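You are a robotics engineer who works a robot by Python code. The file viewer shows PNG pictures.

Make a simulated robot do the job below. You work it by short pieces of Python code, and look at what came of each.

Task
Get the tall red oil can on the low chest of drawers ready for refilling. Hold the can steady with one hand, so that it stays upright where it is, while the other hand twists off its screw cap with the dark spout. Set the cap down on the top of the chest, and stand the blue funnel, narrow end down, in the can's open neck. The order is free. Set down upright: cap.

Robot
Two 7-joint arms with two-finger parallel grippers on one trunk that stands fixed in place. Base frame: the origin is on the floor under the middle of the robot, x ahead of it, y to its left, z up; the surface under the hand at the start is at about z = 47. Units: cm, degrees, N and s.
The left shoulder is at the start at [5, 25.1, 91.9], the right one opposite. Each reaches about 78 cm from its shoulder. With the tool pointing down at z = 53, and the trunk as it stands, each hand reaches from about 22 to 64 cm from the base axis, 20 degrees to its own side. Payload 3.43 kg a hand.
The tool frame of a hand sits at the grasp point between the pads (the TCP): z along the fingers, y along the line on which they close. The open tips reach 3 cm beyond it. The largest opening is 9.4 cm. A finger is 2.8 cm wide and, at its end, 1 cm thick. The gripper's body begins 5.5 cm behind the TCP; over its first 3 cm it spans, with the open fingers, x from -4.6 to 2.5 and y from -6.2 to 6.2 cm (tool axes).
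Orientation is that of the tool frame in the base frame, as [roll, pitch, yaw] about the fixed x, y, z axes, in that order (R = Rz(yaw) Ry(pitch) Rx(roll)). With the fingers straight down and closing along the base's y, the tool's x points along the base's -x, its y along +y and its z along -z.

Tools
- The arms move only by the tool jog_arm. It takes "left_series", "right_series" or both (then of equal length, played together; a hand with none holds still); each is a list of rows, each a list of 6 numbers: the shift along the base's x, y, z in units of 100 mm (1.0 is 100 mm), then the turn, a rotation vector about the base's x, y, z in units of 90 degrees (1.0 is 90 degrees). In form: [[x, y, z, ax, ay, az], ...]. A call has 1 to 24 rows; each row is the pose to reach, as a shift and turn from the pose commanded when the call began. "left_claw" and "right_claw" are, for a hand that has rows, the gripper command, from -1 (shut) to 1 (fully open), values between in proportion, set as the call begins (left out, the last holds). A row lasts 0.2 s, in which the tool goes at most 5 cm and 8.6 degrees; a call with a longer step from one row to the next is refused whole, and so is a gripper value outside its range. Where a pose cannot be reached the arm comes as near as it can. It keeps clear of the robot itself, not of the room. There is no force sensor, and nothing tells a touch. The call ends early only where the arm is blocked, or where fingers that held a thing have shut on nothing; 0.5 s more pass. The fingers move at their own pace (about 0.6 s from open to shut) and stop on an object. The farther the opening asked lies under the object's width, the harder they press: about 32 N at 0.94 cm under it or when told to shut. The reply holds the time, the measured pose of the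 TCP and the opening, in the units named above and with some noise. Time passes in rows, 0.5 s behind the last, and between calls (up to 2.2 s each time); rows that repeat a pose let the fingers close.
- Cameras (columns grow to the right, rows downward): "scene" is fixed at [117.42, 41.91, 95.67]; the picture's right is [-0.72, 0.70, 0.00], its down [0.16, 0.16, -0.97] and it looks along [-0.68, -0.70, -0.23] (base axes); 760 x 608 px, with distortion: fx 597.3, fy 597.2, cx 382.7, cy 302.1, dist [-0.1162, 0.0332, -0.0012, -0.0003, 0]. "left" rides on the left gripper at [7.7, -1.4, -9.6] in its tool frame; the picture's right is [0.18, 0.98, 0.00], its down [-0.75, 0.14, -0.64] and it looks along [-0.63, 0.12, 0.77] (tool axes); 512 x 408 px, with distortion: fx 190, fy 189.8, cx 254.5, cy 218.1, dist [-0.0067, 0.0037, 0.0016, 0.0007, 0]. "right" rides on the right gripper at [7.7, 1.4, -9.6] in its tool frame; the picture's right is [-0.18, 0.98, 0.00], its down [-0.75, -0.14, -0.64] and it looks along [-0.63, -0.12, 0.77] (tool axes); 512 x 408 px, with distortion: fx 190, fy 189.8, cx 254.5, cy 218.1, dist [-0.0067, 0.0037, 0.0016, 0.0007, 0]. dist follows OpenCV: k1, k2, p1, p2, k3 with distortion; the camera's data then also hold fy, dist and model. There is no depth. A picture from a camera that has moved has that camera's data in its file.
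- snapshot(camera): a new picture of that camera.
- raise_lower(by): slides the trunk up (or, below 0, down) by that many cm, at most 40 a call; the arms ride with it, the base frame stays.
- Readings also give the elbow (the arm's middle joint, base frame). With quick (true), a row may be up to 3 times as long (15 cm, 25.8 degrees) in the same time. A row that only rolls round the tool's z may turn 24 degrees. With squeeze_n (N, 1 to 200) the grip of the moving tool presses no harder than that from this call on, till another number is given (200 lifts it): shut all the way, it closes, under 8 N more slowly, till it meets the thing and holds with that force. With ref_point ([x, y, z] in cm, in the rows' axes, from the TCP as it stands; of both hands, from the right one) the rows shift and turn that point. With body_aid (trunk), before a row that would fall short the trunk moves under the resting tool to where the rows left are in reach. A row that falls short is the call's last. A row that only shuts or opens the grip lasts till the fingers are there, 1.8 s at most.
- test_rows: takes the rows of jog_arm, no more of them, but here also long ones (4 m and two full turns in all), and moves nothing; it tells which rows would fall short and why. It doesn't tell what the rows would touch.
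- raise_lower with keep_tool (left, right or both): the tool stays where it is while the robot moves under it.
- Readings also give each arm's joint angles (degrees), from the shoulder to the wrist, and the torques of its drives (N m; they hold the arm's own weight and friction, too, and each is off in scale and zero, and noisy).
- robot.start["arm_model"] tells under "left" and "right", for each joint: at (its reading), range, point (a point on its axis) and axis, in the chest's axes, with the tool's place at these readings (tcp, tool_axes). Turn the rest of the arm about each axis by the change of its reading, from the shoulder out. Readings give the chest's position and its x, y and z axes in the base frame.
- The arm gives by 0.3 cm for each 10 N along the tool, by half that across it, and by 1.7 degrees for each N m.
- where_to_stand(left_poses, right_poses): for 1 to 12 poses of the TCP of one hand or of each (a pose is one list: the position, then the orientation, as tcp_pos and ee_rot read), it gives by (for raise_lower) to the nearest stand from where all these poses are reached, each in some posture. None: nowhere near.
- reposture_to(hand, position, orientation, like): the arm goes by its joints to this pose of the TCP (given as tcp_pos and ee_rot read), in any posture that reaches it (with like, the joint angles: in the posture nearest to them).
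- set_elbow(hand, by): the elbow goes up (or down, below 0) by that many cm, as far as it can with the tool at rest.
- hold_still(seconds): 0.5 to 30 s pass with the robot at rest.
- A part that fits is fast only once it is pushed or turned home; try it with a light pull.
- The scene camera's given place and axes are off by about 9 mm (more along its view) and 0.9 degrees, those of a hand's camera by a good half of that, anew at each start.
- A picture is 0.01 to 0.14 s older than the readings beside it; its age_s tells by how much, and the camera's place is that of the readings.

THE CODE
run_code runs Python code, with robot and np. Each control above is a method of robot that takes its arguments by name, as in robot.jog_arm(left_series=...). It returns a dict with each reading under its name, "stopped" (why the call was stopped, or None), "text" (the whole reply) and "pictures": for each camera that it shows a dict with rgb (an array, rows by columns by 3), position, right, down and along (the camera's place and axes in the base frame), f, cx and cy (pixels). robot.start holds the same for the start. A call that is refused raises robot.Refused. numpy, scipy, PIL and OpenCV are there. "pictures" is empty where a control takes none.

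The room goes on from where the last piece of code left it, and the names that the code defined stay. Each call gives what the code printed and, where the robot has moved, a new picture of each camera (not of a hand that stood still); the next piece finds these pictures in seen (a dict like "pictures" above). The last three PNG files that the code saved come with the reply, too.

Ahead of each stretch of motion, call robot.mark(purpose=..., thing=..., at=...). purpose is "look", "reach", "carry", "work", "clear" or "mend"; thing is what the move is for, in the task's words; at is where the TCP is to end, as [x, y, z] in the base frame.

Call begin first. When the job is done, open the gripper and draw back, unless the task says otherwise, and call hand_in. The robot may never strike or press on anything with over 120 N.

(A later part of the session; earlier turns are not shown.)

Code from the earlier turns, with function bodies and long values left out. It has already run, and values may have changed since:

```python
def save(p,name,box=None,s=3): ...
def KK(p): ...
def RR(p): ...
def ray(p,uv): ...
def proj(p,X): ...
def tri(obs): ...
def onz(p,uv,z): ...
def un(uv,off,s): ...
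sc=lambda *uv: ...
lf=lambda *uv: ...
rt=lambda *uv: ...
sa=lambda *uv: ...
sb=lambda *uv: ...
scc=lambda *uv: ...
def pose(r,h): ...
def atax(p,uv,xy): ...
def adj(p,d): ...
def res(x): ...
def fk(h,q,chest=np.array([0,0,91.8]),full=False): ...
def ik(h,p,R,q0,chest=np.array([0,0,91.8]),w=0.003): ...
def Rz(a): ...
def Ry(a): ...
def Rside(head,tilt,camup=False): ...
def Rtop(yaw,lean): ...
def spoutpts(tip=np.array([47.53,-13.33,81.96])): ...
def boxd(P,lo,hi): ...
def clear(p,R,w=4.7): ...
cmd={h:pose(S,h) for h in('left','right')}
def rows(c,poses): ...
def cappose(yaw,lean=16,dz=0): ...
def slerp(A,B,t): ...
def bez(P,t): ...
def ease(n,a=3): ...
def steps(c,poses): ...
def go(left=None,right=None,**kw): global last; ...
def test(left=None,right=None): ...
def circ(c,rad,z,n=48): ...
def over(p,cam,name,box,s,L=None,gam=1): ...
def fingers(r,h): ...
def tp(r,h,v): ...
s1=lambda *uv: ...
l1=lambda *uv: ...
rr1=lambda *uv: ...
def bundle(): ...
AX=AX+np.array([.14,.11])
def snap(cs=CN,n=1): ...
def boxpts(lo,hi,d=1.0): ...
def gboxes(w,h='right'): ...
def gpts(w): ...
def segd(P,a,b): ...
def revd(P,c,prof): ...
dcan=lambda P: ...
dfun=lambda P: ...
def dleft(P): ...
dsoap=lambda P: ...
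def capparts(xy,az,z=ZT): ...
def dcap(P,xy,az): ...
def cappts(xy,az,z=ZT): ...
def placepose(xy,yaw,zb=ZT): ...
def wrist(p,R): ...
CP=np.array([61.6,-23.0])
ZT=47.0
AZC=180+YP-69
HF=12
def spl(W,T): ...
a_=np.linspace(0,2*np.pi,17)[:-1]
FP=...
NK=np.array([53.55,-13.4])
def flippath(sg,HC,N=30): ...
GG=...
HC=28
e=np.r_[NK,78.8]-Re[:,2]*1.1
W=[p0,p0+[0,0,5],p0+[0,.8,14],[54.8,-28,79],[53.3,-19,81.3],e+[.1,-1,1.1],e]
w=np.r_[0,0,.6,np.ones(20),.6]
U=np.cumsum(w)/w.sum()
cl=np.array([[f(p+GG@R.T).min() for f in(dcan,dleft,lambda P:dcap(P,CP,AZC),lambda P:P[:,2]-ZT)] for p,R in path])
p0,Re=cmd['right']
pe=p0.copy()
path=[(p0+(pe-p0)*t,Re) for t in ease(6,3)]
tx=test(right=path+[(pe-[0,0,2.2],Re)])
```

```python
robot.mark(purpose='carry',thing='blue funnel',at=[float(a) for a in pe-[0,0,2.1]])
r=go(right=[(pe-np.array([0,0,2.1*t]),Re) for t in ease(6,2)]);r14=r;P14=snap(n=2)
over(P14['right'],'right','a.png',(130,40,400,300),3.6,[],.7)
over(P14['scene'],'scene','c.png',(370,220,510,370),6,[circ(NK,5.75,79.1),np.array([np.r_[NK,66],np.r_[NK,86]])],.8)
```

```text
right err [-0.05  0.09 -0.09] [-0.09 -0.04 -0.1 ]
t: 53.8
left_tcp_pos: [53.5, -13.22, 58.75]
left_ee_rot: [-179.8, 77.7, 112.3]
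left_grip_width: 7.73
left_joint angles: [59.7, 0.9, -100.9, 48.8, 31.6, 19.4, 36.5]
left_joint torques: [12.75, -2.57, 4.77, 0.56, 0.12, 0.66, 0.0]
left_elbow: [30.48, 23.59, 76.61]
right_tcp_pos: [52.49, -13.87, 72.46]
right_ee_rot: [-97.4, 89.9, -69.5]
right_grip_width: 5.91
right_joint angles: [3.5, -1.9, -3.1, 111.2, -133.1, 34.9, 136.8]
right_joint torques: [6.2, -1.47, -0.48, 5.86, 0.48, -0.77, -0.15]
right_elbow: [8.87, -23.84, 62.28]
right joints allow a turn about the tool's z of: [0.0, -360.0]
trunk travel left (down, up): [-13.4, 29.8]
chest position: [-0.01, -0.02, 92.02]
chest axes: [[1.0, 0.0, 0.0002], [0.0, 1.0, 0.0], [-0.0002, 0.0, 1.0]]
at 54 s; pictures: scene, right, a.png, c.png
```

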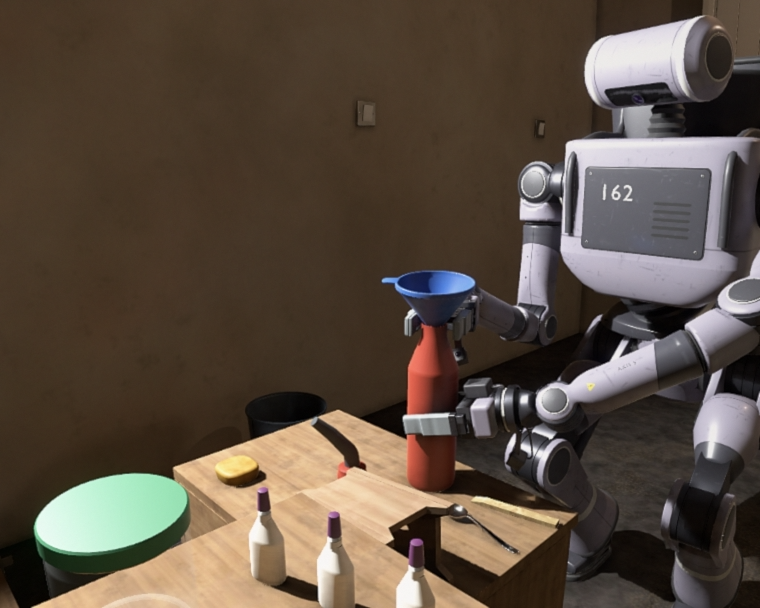

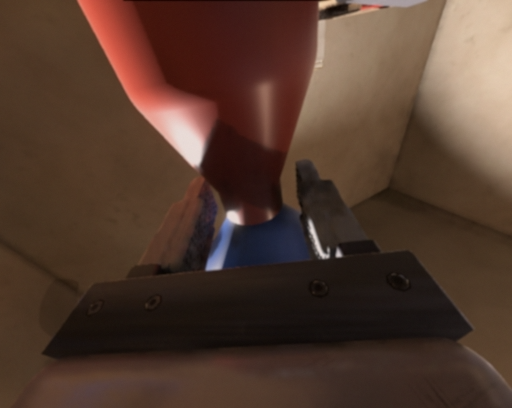

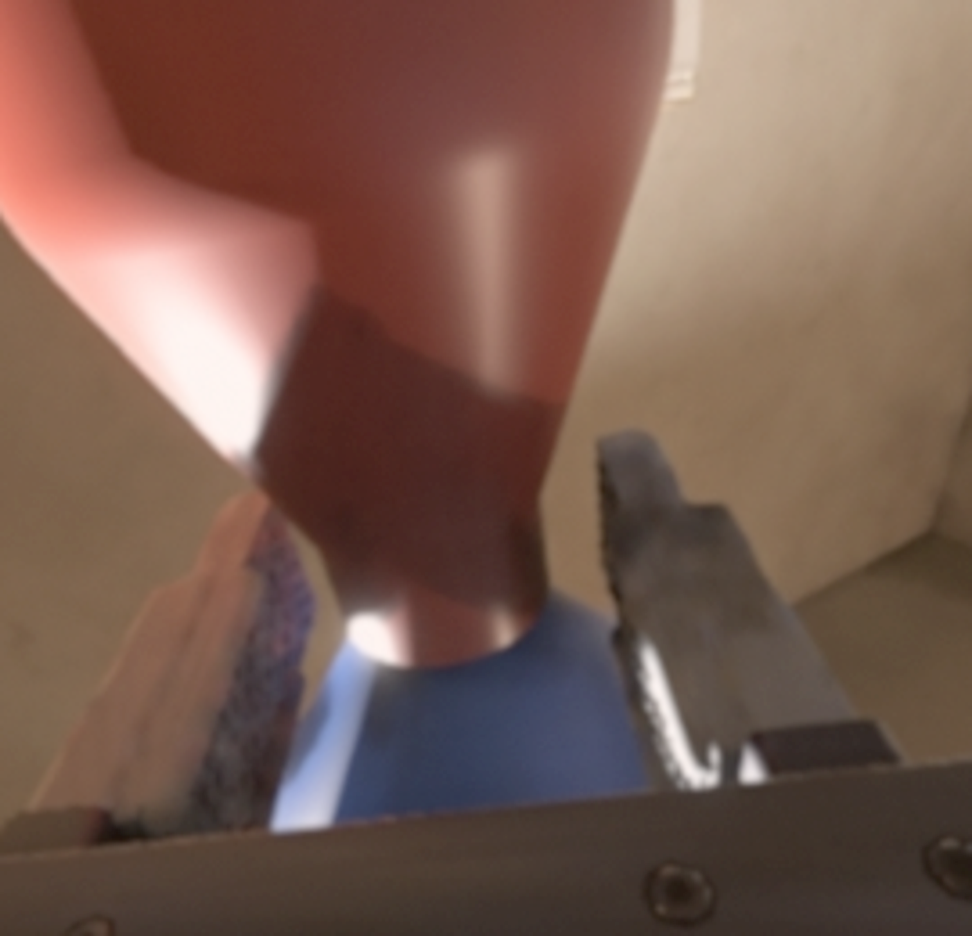

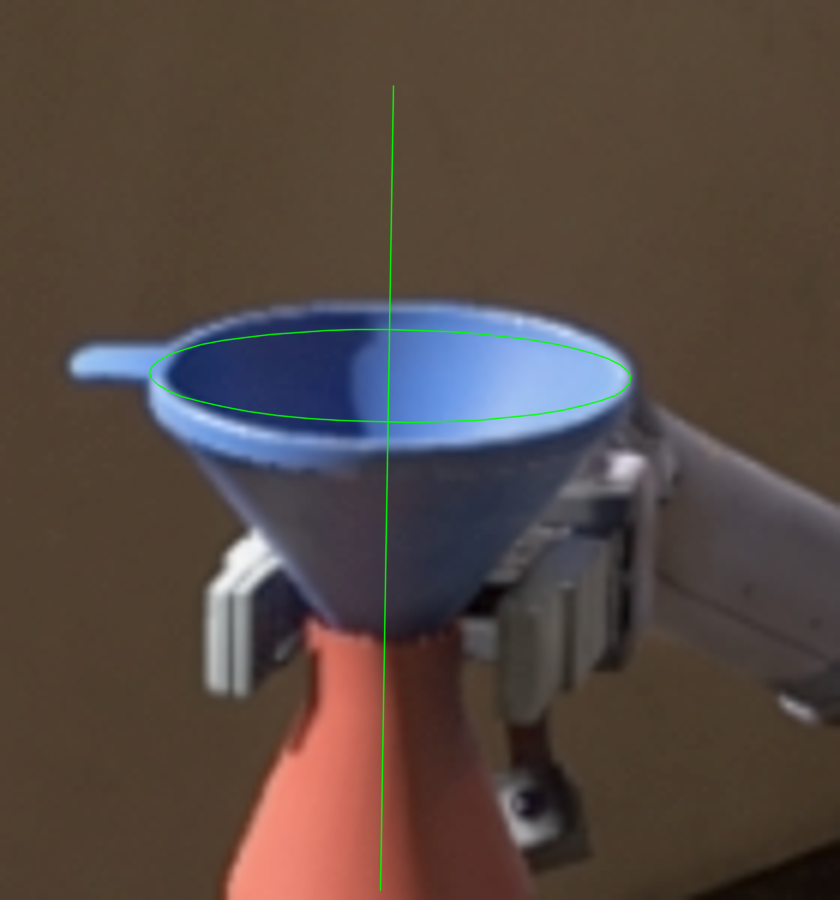

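```python
pr,Rr=cmd['right'];pl,Rl=cmd['left']
T=np.r_[np.zeros(3),ease(11,4)]
pathR=[(pr-Rr[:,2]*13*t+np.array([0,-2,0])*t*t,Rr) for t in T]
pathL=[(pl-Rl[:,2]*15*t+np.array([0,0,3])*t*t,Rl) for t in T]
tx=test(pathL,pathR);print(tx)
if 'every row' in tx:
    robot.mark(purpose='clear',thing='red oil can and blue funnel',at=[float(a) for a in pathR[-1][0]])
    r=go(pathL,pathR,left_claw=1,right_claw=1);P15=snap(n=3)
    over(P15['scene'],'scene','c.png',(280,240,580,560),3.5,[circ(NK,5.75,79.1),circ(AX,3.8,47.3)],.8)
    over(P15['right'],'right','a.png',(130,0,460,290),3,[circ(NK,5.75,79.1)],.7)
    over(P15['left'],'left','b.png',(130,0,400,290),3.5,[circ(NK,5.75,79.1)],.7)
```

```text
every row is in reach
left err [-0.25 -0.17 -0.03] [0.26 0.15 0.  ]
right err [-0.02  0.12  0.09] [-0.1  -0.03 -0.1 ]
t: 57.4
left_tcp_pos: [47.73, 0.26, 64.65]
left_ee_rot: [-179.8, 77.7, 112.2]
left_grip_width: 9.4
left_joint angles: [61.0, 35.2, -95.1, 92.6, 31.0, 8.9, 31.7]
left_joint torques: [12.76, 0.11, 6.3, 1.85, 0.05, 0.96, -0.04]
left_elbow: [27.3, 40.56, 79.38]
right_tcp_pos: [41.04, -21.94, 72.64]
right_ee_rot: [-100.3, 89.9, -72.4]
right_grip_width: 9.39
right_joint angles: [-20.2, 12.1, 7.6, 131.3, -112.7, 32.9, 132.5]
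right_joint torques: [2.2, 2.1, 1.1, 5.3, 0.54, -0.69, -0.09]
right_elbow: [-2.85, -31.48, 64.02]
left joints allow a turn about the tool's z of: [290.0, -170.0]
right joints allow a turn about the tool's z of: [40.0, -360.0]
trunk travel left (down, up): [-13.4, 29.8]
chest position: [0.0, -0.02, 92.01]
chest axes: [[1.0, 0.0, 0.0001], [0.0, 1.0, 0.0], [-0.0001, 0.0, 1.0]]
at 57 s; pictures: scene, right, left, c.png, a.png, b.png
```

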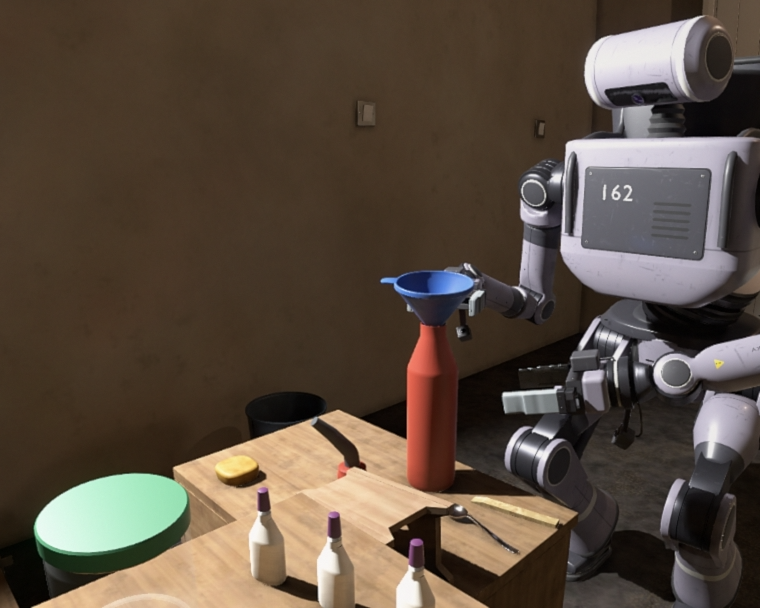

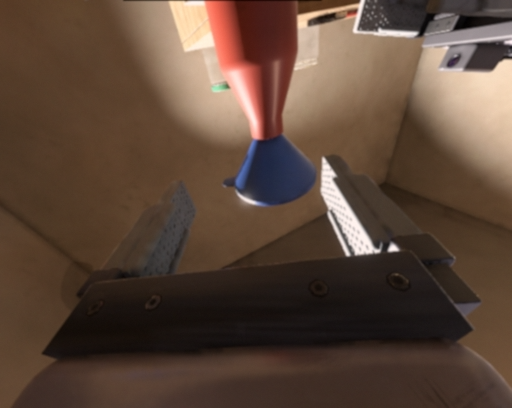

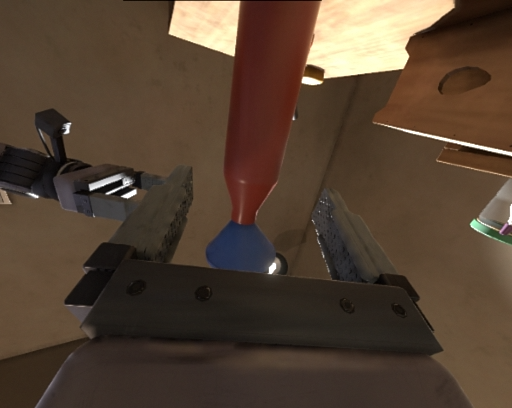

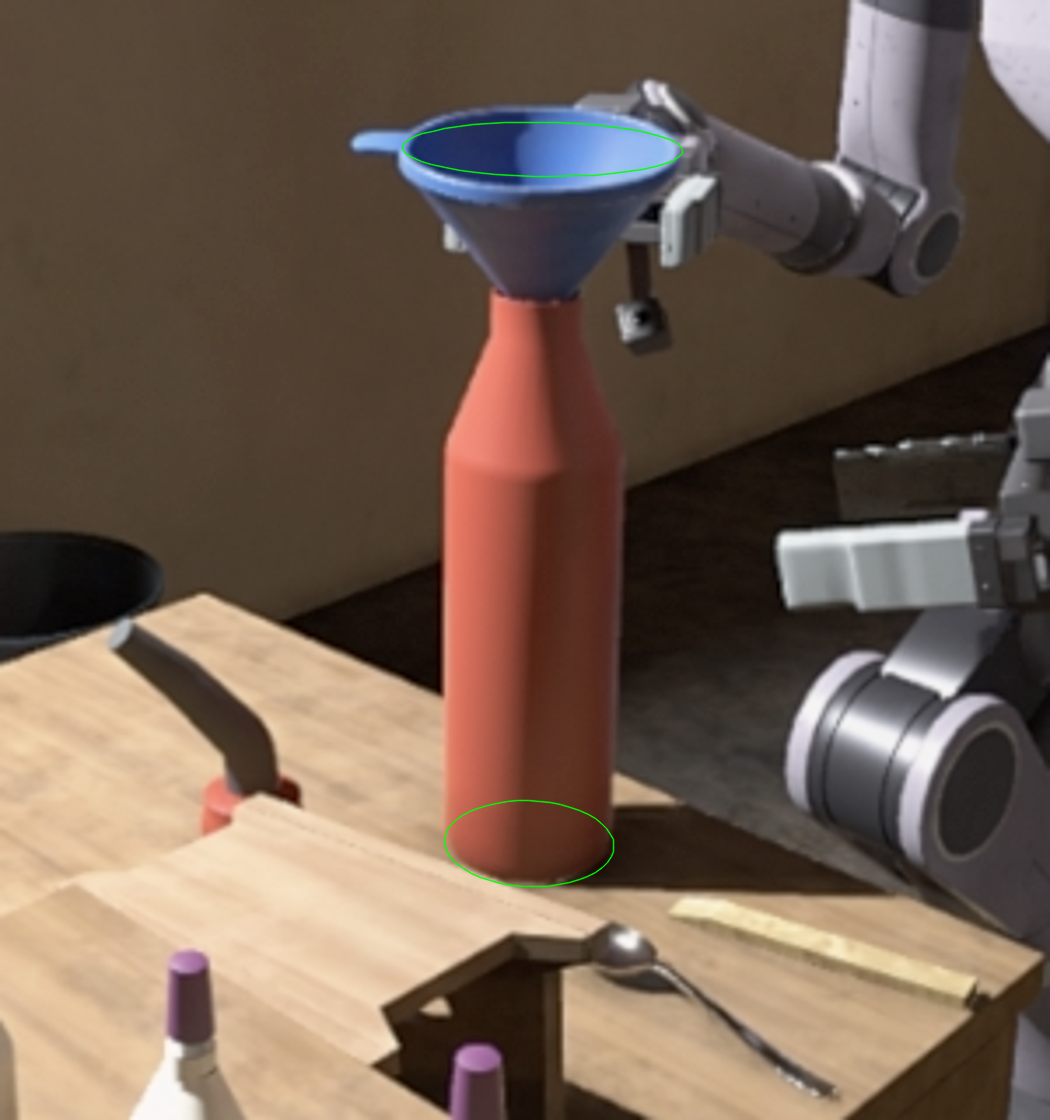

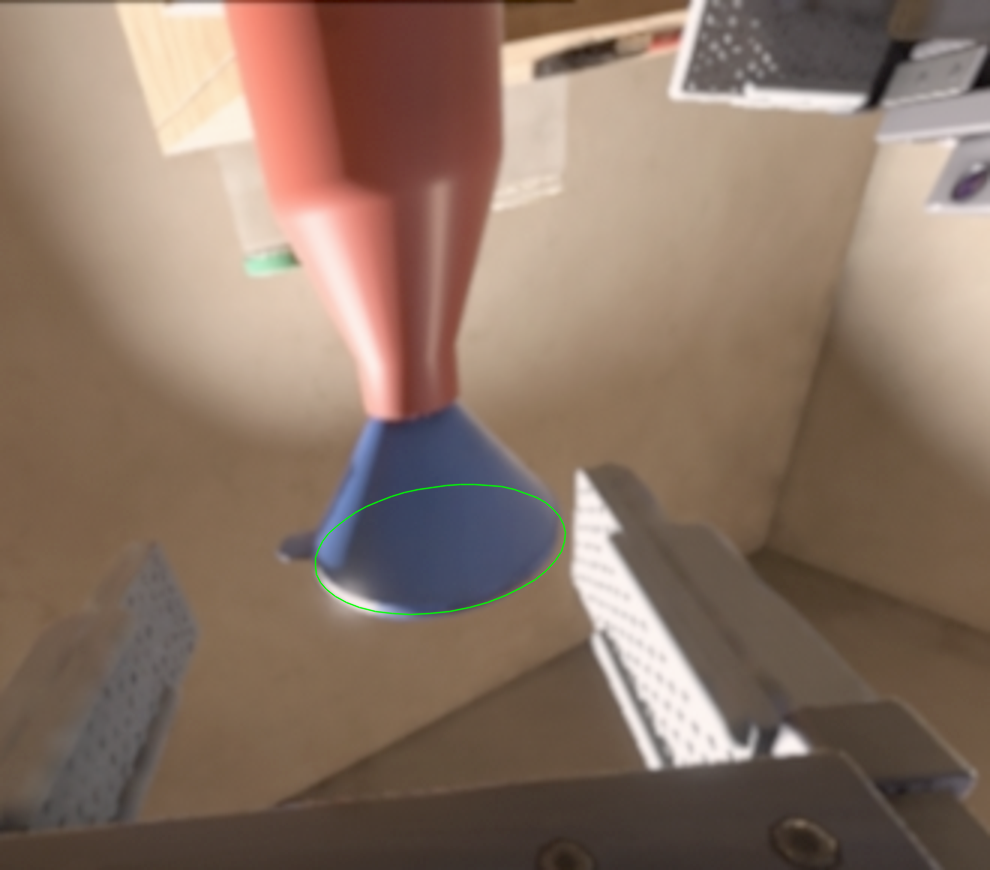

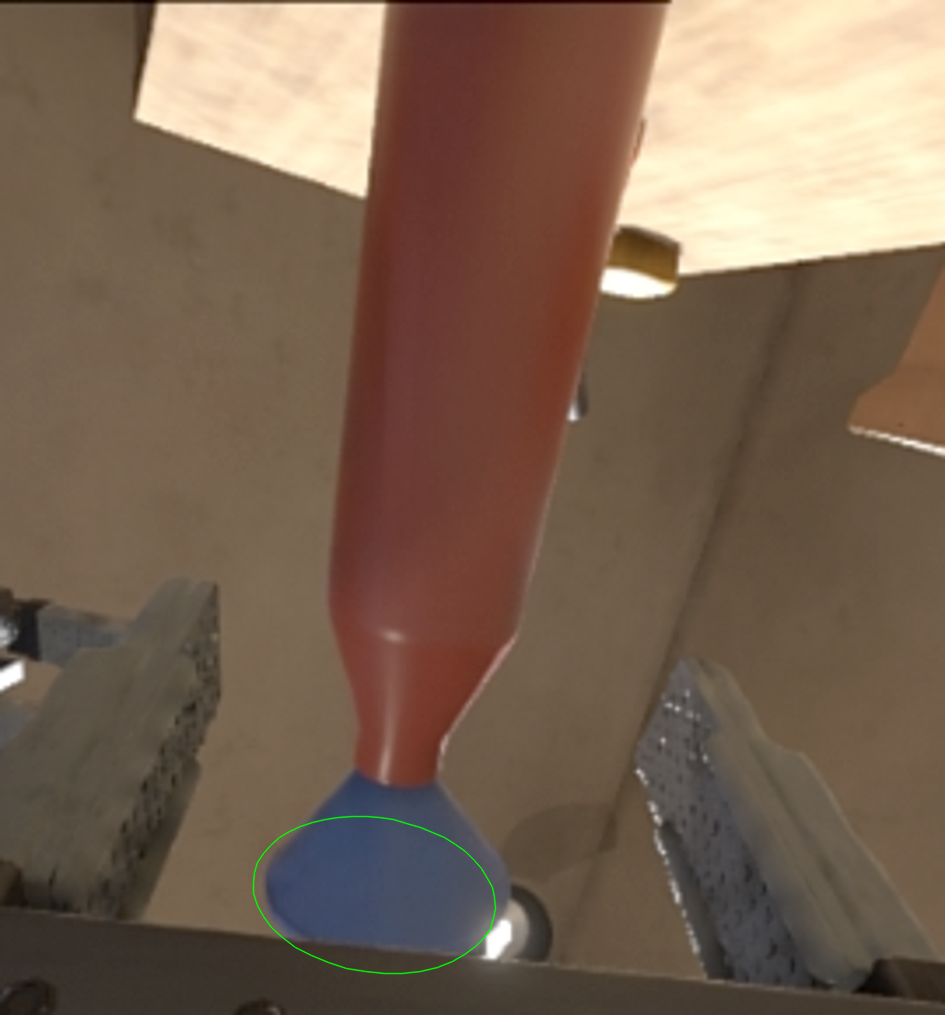

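Request:
hand_in()

```text
Handed in.
```

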